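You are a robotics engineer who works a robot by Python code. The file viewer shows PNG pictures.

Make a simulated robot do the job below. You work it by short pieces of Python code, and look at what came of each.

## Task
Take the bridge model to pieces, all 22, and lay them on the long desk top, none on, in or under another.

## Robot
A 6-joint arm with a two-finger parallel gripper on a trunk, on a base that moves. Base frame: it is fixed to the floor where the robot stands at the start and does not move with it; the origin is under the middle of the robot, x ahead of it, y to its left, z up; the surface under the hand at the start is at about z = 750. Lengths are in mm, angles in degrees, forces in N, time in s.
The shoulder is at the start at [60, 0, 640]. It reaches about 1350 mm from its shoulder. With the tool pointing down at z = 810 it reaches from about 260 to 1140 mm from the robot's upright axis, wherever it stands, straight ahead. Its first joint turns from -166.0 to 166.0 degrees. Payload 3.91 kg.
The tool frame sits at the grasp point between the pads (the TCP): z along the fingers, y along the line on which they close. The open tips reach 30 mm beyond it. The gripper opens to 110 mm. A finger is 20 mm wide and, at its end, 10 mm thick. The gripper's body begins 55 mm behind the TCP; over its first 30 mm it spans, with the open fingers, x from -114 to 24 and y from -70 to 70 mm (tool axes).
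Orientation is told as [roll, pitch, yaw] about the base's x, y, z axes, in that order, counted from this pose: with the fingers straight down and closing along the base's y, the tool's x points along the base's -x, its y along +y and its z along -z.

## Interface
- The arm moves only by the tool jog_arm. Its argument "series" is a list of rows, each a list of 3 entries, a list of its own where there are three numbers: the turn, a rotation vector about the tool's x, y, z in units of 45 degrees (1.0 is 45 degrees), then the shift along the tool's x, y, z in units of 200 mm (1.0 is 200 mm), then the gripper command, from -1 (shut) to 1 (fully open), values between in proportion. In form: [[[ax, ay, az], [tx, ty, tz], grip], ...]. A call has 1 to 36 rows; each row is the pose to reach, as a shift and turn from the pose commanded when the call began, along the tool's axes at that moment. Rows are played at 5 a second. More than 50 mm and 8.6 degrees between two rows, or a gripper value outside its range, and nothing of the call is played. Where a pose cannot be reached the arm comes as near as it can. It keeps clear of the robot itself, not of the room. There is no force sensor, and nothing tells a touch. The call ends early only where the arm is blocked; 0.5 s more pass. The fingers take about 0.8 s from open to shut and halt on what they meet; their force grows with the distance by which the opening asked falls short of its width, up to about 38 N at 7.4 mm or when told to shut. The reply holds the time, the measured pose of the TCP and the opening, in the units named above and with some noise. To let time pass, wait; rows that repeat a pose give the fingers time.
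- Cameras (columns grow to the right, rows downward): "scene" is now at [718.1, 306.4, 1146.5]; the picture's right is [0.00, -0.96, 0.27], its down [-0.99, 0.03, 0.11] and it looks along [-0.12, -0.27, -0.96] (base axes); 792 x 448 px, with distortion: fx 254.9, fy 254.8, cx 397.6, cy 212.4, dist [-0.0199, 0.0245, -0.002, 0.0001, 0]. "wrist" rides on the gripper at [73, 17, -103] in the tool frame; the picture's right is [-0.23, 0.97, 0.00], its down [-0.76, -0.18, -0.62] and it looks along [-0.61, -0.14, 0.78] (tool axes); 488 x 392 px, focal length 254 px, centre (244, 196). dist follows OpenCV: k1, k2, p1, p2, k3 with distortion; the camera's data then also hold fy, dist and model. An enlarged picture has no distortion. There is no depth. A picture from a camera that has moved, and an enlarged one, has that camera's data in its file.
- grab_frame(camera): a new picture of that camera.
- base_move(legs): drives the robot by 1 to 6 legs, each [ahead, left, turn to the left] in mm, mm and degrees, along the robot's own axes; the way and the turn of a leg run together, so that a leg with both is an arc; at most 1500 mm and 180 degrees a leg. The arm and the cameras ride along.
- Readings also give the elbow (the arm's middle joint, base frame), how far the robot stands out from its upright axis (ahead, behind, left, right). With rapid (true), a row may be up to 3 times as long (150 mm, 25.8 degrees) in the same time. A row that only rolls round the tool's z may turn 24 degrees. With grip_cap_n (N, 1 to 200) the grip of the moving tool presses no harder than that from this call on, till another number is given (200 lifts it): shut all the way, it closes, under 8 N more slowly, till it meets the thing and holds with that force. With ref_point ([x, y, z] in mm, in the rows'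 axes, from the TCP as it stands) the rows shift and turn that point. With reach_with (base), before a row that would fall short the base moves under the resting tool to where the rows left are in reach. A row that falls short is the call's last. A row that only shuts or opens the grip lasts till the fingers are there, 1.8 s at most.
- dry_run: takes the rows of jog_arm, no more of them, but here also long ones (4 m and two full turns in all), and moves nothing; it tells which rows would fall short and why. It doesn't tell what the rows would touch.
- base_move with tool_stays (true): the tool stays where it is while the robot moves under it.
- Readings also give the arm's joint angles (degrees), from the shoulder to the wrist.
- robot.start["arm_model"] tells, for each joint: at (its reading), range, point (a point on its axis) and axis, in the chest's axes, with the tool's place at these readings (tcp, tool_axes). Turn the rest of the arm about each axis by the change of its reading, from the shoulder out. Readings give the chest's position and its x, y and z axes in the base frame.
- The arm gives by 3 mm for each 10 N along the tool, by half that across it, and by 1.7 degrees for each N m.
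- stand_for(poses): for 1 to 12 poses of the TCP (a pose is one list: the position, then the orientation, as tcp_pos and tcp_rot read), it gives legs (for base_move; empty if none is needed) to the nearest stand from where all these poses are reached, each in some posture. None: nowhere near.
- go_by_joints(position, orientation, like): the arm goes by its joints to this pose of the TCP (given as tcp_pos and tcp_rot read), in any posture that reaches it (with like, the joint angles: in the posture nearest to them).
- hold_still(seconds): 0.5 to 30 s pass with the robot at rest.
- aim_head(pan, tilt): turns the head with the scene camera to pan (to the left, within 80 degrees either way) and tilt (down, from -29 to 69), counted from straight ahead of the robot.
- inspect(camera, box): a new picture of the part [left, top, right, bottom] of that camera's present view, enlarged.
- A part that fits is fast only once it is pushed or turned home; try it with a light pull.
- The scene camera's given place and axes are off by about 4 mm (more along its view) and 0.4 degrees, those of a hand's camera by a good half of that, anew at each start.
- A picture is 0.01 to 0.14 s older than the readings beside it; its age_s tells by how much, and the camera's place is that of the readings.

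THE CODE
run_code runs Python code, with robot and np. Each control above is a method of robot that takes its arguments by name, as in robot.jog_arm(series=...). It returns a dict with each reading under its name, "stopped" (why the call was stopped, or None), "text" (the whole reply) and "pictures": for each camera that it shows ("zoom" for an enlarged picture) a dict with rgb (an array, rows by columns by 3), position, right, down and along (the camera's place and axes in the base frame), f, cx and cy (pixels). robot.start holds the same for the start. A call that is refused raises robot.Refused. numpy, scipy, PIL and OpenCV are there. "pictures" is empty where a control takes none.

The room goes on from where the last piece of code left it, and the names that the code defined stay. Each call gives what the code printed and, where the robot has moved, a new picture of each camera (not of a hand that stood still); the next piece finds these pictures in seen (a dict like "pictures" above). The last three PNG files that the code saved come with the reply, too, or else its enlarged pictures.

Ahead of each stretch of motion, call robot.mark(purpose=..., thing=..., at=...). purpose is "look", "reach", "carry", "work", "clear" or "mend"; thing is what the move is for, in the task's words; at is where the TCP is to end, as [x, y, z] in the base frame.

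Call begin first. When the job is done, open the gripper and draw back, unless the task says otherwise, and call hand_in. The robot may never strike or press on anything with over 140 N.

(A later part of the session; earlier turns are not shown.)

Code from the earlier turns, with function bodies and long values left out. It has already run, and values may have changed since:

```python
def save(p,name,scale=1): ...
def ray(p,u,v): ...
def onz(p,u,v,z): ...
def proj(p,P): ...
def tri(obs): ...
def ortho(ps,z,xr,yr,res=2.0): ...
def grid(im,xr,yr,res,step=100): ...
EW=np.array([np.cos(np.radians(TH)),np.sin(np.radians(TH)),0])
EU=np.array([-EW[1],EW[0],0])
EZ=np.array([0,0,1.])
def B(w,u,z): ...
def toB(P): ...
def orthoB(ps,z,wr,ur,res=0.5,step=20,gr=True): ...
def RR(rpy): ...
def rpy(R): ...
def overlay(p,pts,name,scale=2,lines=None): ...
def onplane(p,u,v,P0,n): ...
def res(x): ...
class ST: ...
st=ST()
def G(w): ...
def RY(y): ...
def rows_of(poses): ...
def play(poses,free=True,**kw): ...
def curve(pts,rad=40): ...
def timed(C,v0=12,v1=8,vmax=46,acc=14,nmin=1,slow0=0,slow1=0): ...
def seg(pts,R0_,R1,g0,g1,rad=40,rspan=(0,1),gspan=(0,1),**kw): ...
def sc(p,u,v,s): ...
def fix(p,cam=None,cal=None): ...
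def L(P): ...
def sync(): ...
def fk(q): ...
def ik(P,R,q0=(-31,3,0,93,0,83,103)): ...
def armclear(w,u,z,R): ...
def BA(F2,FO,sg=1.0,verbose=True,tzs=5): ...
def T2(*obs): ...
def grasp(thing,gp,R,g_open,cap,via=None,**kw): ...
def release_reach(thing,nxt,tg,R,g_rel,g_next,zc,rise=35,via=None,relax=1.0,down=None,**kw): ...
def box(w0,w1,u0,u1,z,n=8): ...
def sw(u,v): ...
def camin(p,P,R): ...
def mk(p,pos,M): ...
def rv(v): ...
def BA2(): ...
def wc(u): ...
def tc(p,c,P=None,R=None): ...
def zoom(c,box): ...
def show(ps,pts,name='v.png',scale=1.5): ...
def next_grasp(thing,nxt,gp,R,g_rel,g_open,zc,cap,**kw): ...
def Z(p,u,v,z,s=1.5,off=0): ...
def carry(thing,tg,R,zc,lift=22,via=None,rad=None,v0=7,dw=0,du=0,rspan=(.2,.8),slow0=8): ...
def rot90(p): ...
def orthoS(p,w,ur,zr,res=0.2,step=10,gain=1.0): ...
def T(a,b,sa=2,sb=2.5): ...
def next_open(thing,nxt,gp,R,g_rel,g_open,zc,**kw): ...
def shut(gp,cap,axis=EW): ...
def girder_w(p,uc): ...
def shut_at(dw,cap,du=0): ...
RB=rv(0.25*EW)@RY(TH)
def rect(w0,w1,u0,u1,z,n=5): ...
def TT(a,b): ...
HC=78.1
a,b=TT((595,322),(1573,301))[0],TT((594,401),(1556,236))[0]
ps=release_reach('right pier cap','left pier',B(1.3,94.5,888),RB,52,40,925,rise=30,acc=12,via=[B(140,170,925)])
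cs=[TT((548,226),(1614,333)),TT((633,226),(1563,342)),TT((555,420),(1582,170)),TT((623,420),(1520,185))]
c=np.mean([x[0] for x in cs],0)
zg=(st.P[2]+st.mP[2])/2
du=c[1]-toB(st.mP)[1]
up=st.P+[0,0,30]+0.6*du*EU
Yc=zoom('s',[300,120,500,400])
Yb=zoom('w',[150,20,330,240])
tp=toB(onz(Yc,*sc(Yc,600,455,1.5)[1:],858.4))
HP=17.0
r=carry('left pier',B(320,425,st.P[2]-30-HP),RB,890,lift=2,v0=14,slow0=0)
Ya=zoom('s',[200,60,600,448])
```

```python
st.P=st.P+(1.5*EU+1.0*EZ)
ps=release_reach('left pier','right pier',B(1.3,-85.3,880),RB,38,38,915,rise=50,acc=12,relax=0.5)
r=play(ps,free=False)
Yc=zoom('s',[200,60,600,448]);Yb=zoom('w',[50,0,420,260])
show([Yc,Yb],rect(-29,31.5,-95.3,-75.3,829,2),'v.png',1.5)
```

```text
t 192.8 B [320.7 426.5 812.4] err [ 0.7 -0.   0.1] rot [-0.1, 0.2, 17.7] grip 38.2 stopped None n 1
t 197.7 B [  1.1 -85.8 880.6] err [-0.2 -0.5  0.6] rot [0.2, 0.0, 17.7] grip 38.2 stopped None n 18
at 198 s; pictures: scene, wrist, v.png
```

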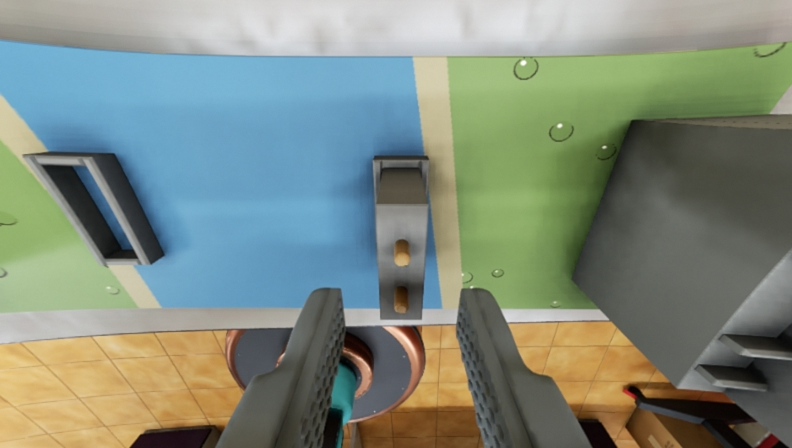

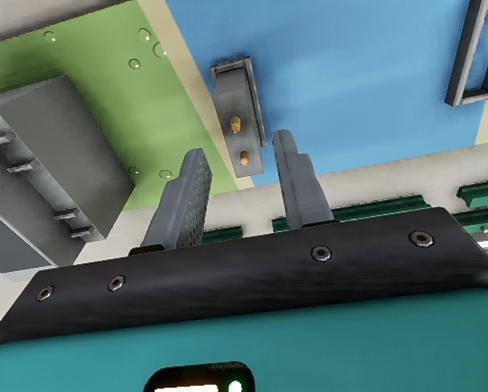

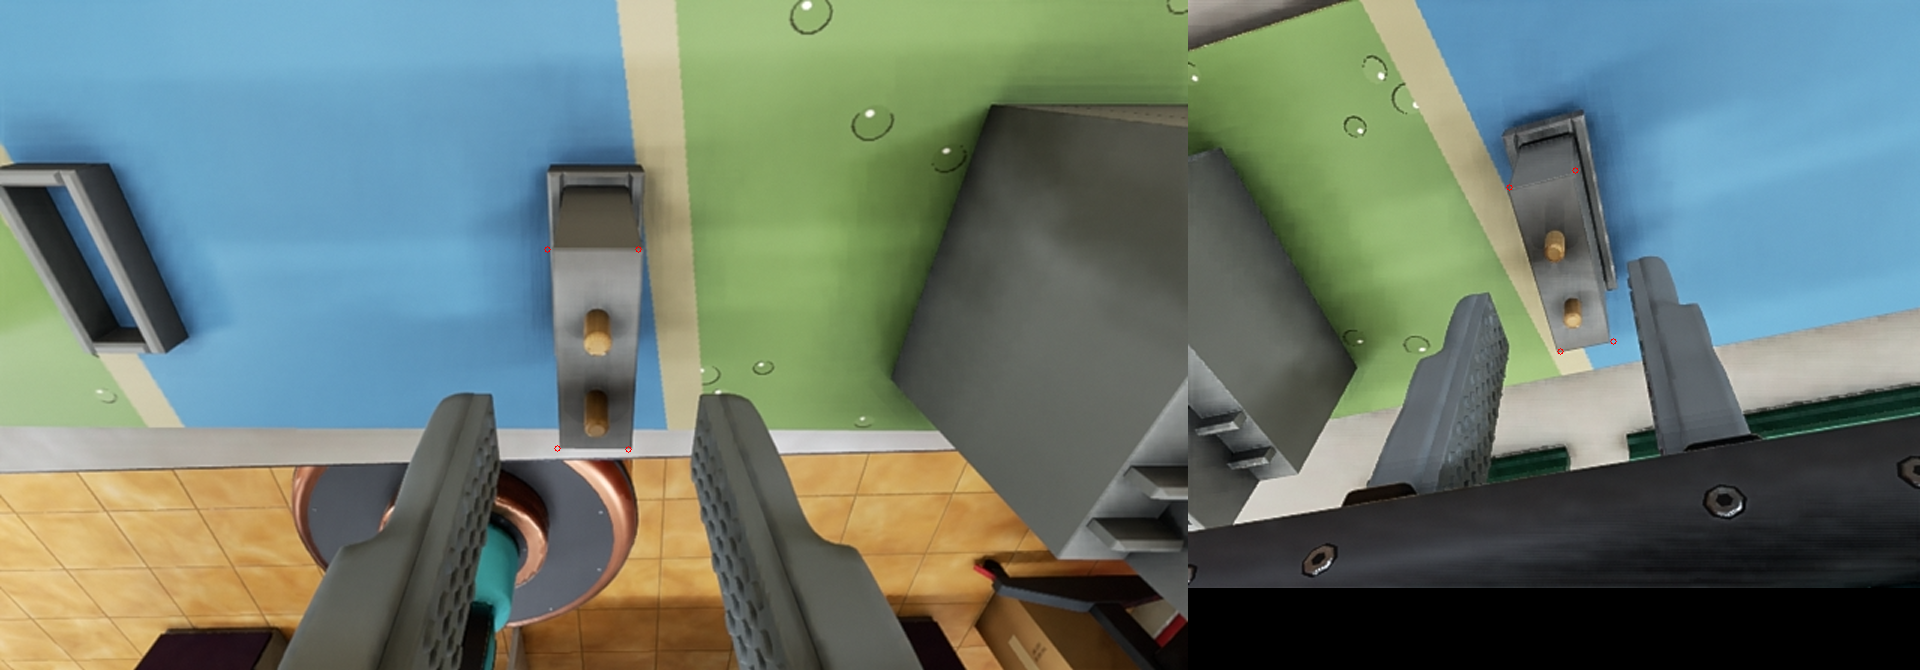

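```python
cs=[TT((553,247),(1609,342)),TT((643,247),(1557,351)),TT((561,447),(1574,170)),TT((631,448),(1509,188))];print(cs)
c=np.mean([x[0] for x in cs],0);print(c)
st.P=(st.P+st.mP)/2
r=grasp('right pier',B(c[0],c[1],829),RB,38,25)
assert 17<r['grip_width']<22
zg=(st.P[2]+st.mP[2])/2;du=c[1]-toB(st.mP)[1];print(du)
r=carry('right pier',B(190,425,zg-HP),RB,898,lift=22,v0=5,via=[B(170,170,898)],du=0.6*du)
assert 17<r['grip_width']<22
Ya=zoom('s',[200,0,600,448]);save(Ya,'a.png')
```

```text
[(array([ 31.9, -76.7, 828.8]), [0.1, 0.1]), (array([ 31.7, -96.4, 828.1]), [0.1, 0.1]), (array([-29.1, -76. , 828.4]), [0.5, 0.5]), (array([-28.7, -95.7, 829. ]), [0.3, 0.3])]
[  1.5 -86.2 828.6]
t 199.7 B [  3.9 -86.2 827.9] err [ 2.5 -0.  -1.1] rot [0.2, -0.1, 17.6] grip 19.5 stopped None n 4
0.02981706513367044
t 203.9 B [191.1 425.4 810.3] err [ 1.1  0.4 -1.2] rot [0.3, -0.1, 17.8] grip 19.5 stopped None n 20
at 204 s; pictures: scene, wrist, a.png
```

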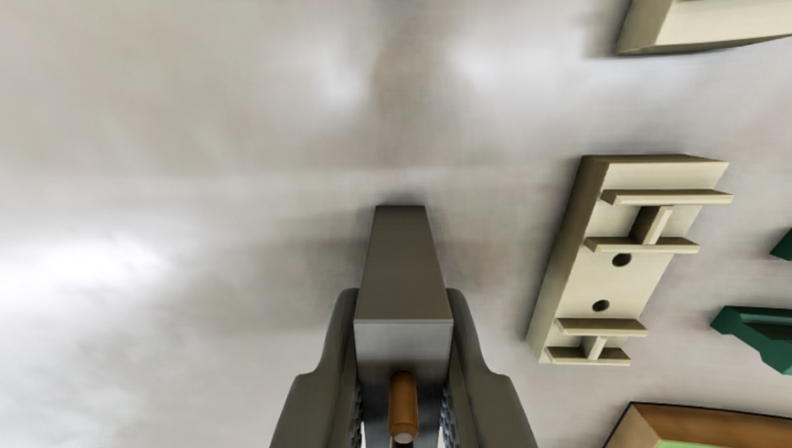

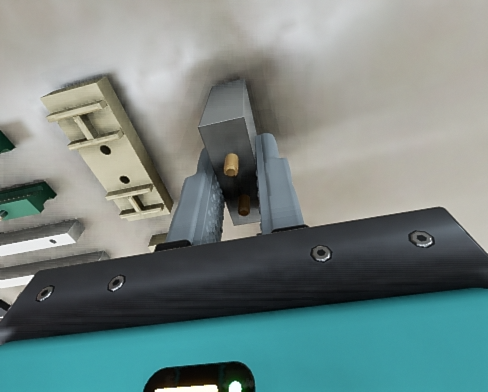

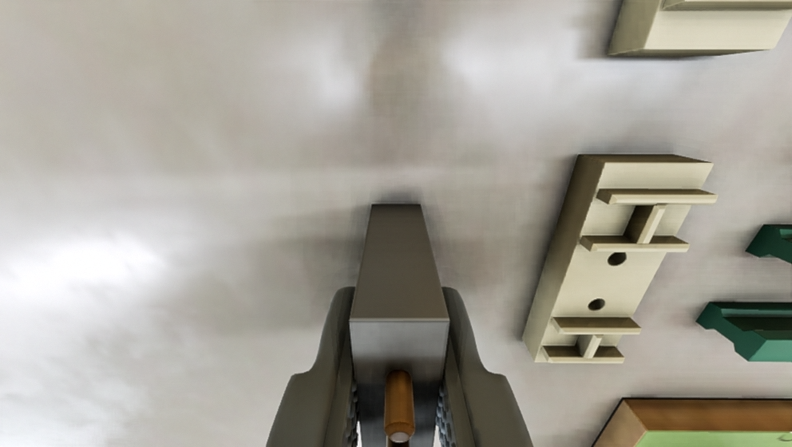

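```python
p0=st.P+[0,0,0.5]
tg=B(60,60,1120)
robot.mark(purpose='clear',thing='right pier',at=L(tg))
r=play([(p0,st.R,38)],free=False)
a=st.P.copy();a[2]=990
ps=seg([st.P,a,tg],st.R,RB,38,110,rad=[(120,160)],v0=14,v1=12,acc=12,gspan=(.2,.7))
r=play(ps,free=False)
robot.mark(purpose='look',thing='all pieces of the bridge model',at=L(tg))
robot.aim_head(pan=0,tilt=2)
OV=robot.grab_frame(camera='scene')['pictures']['scene']
A1=robot.inspect(camera='scene',box=[130,30,450,260])['pictures']['zoom']
A2=robot.inspect(camera='scene',box=[420,30,760,270])['pictures']['zoom']
A3=robot.inspect(camera='scene',box=[200,215,700,400])['pictures']['zoom']
save(A1,'a.png',1.7);save(A2,'b.png',1.7);save(A3,'c.png',1.7)
```

```text
t 205.3 B [191.9 427.1 809.2] err [ 1.9  2.1 -2.8] rot [0.3, 0.0, 17.8] grip 38.6 stopped None n 1
t 209.1 B [  59.4   63.1 1120.8] err [-0.6  3.1  0.8] rot [0.1, 0.1, 17.7] grip 109.6 stopped None n 14
at 210 s; pictures: scene, wrist, a.png, b.png, c.png
```

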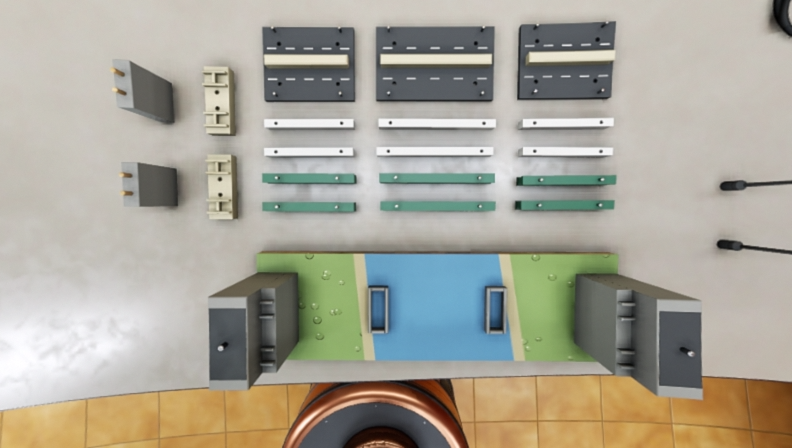

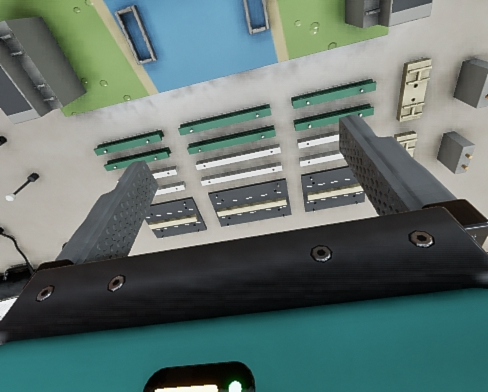

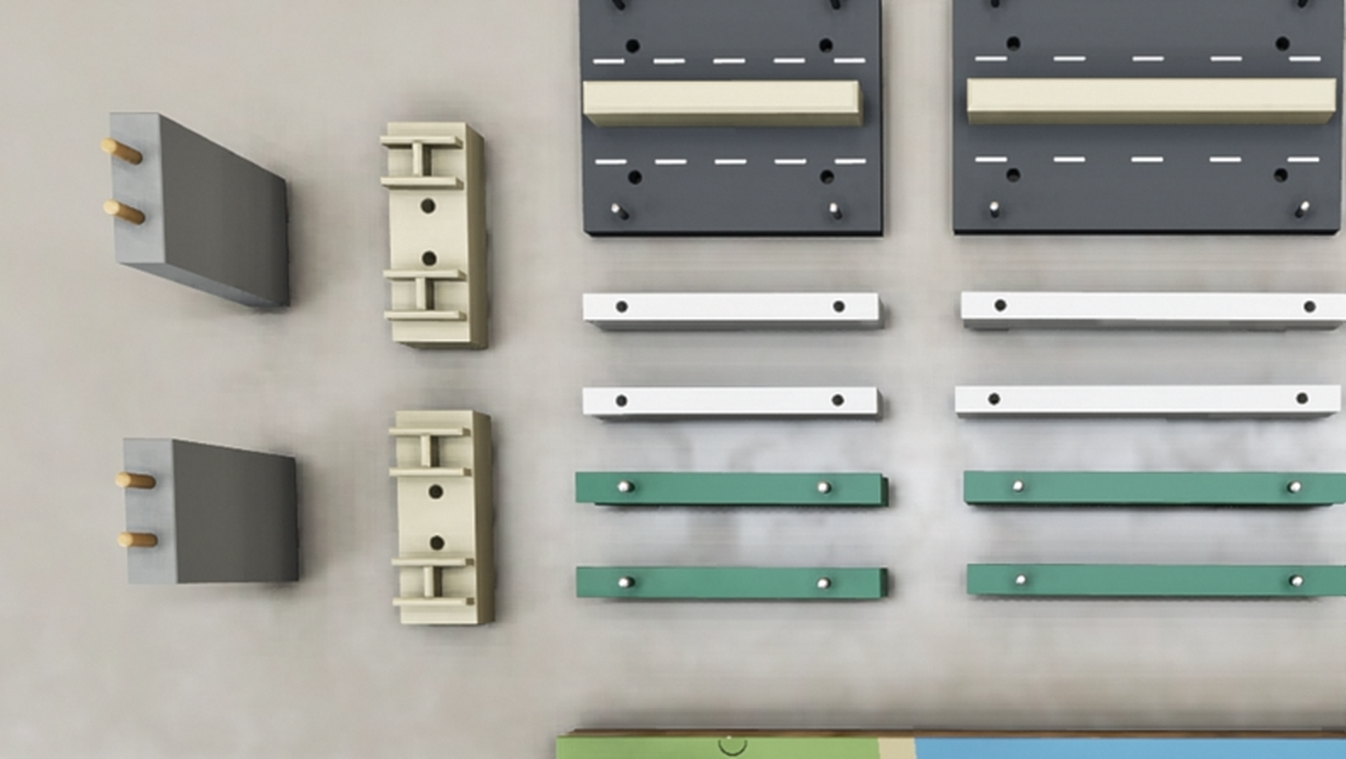

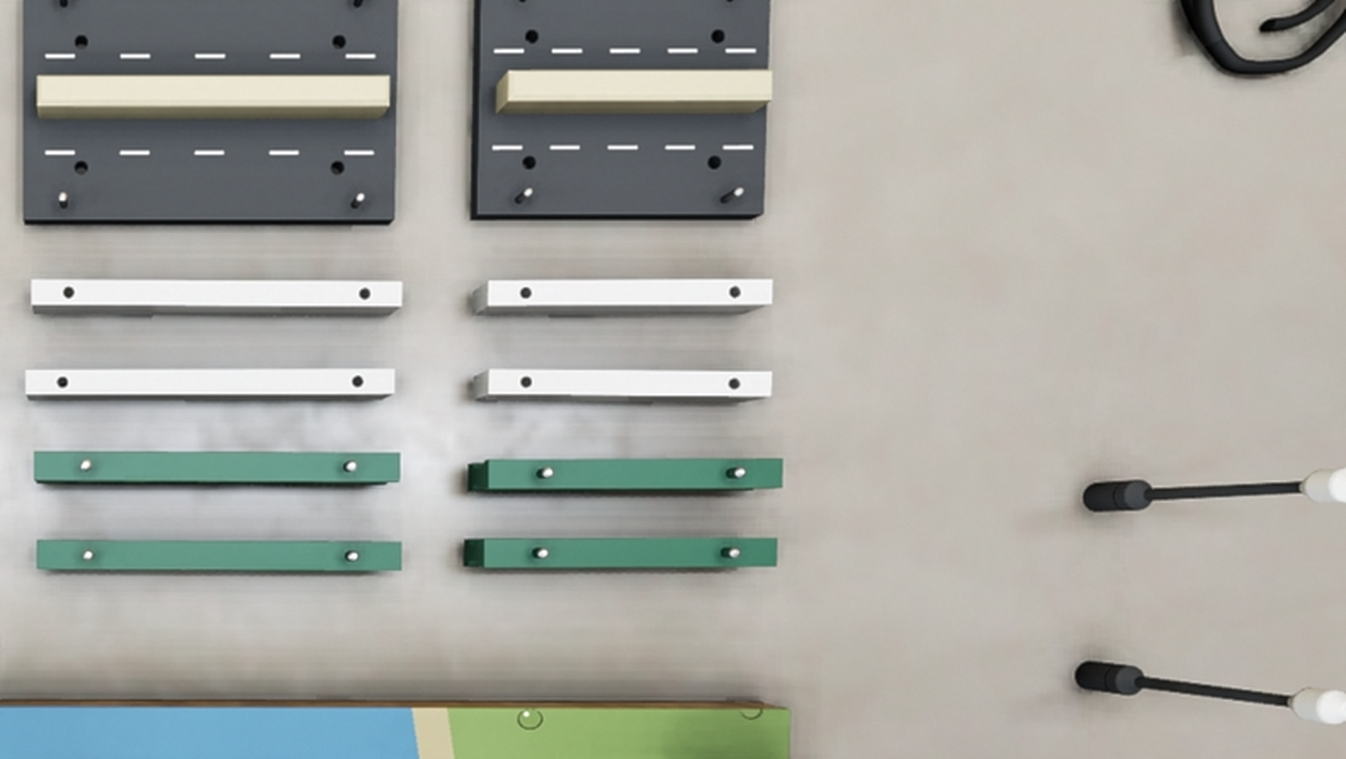

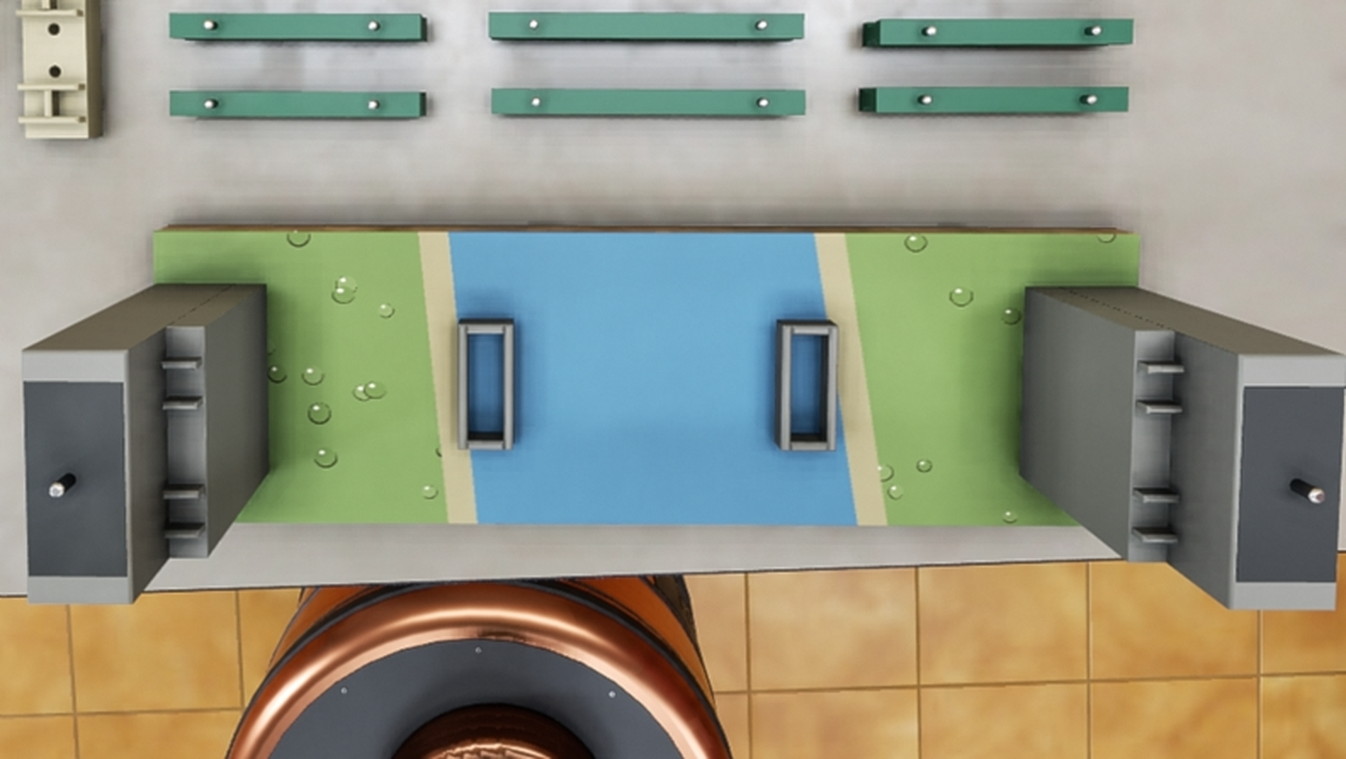

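Request:
hand_in()

```text
Handed in.
```

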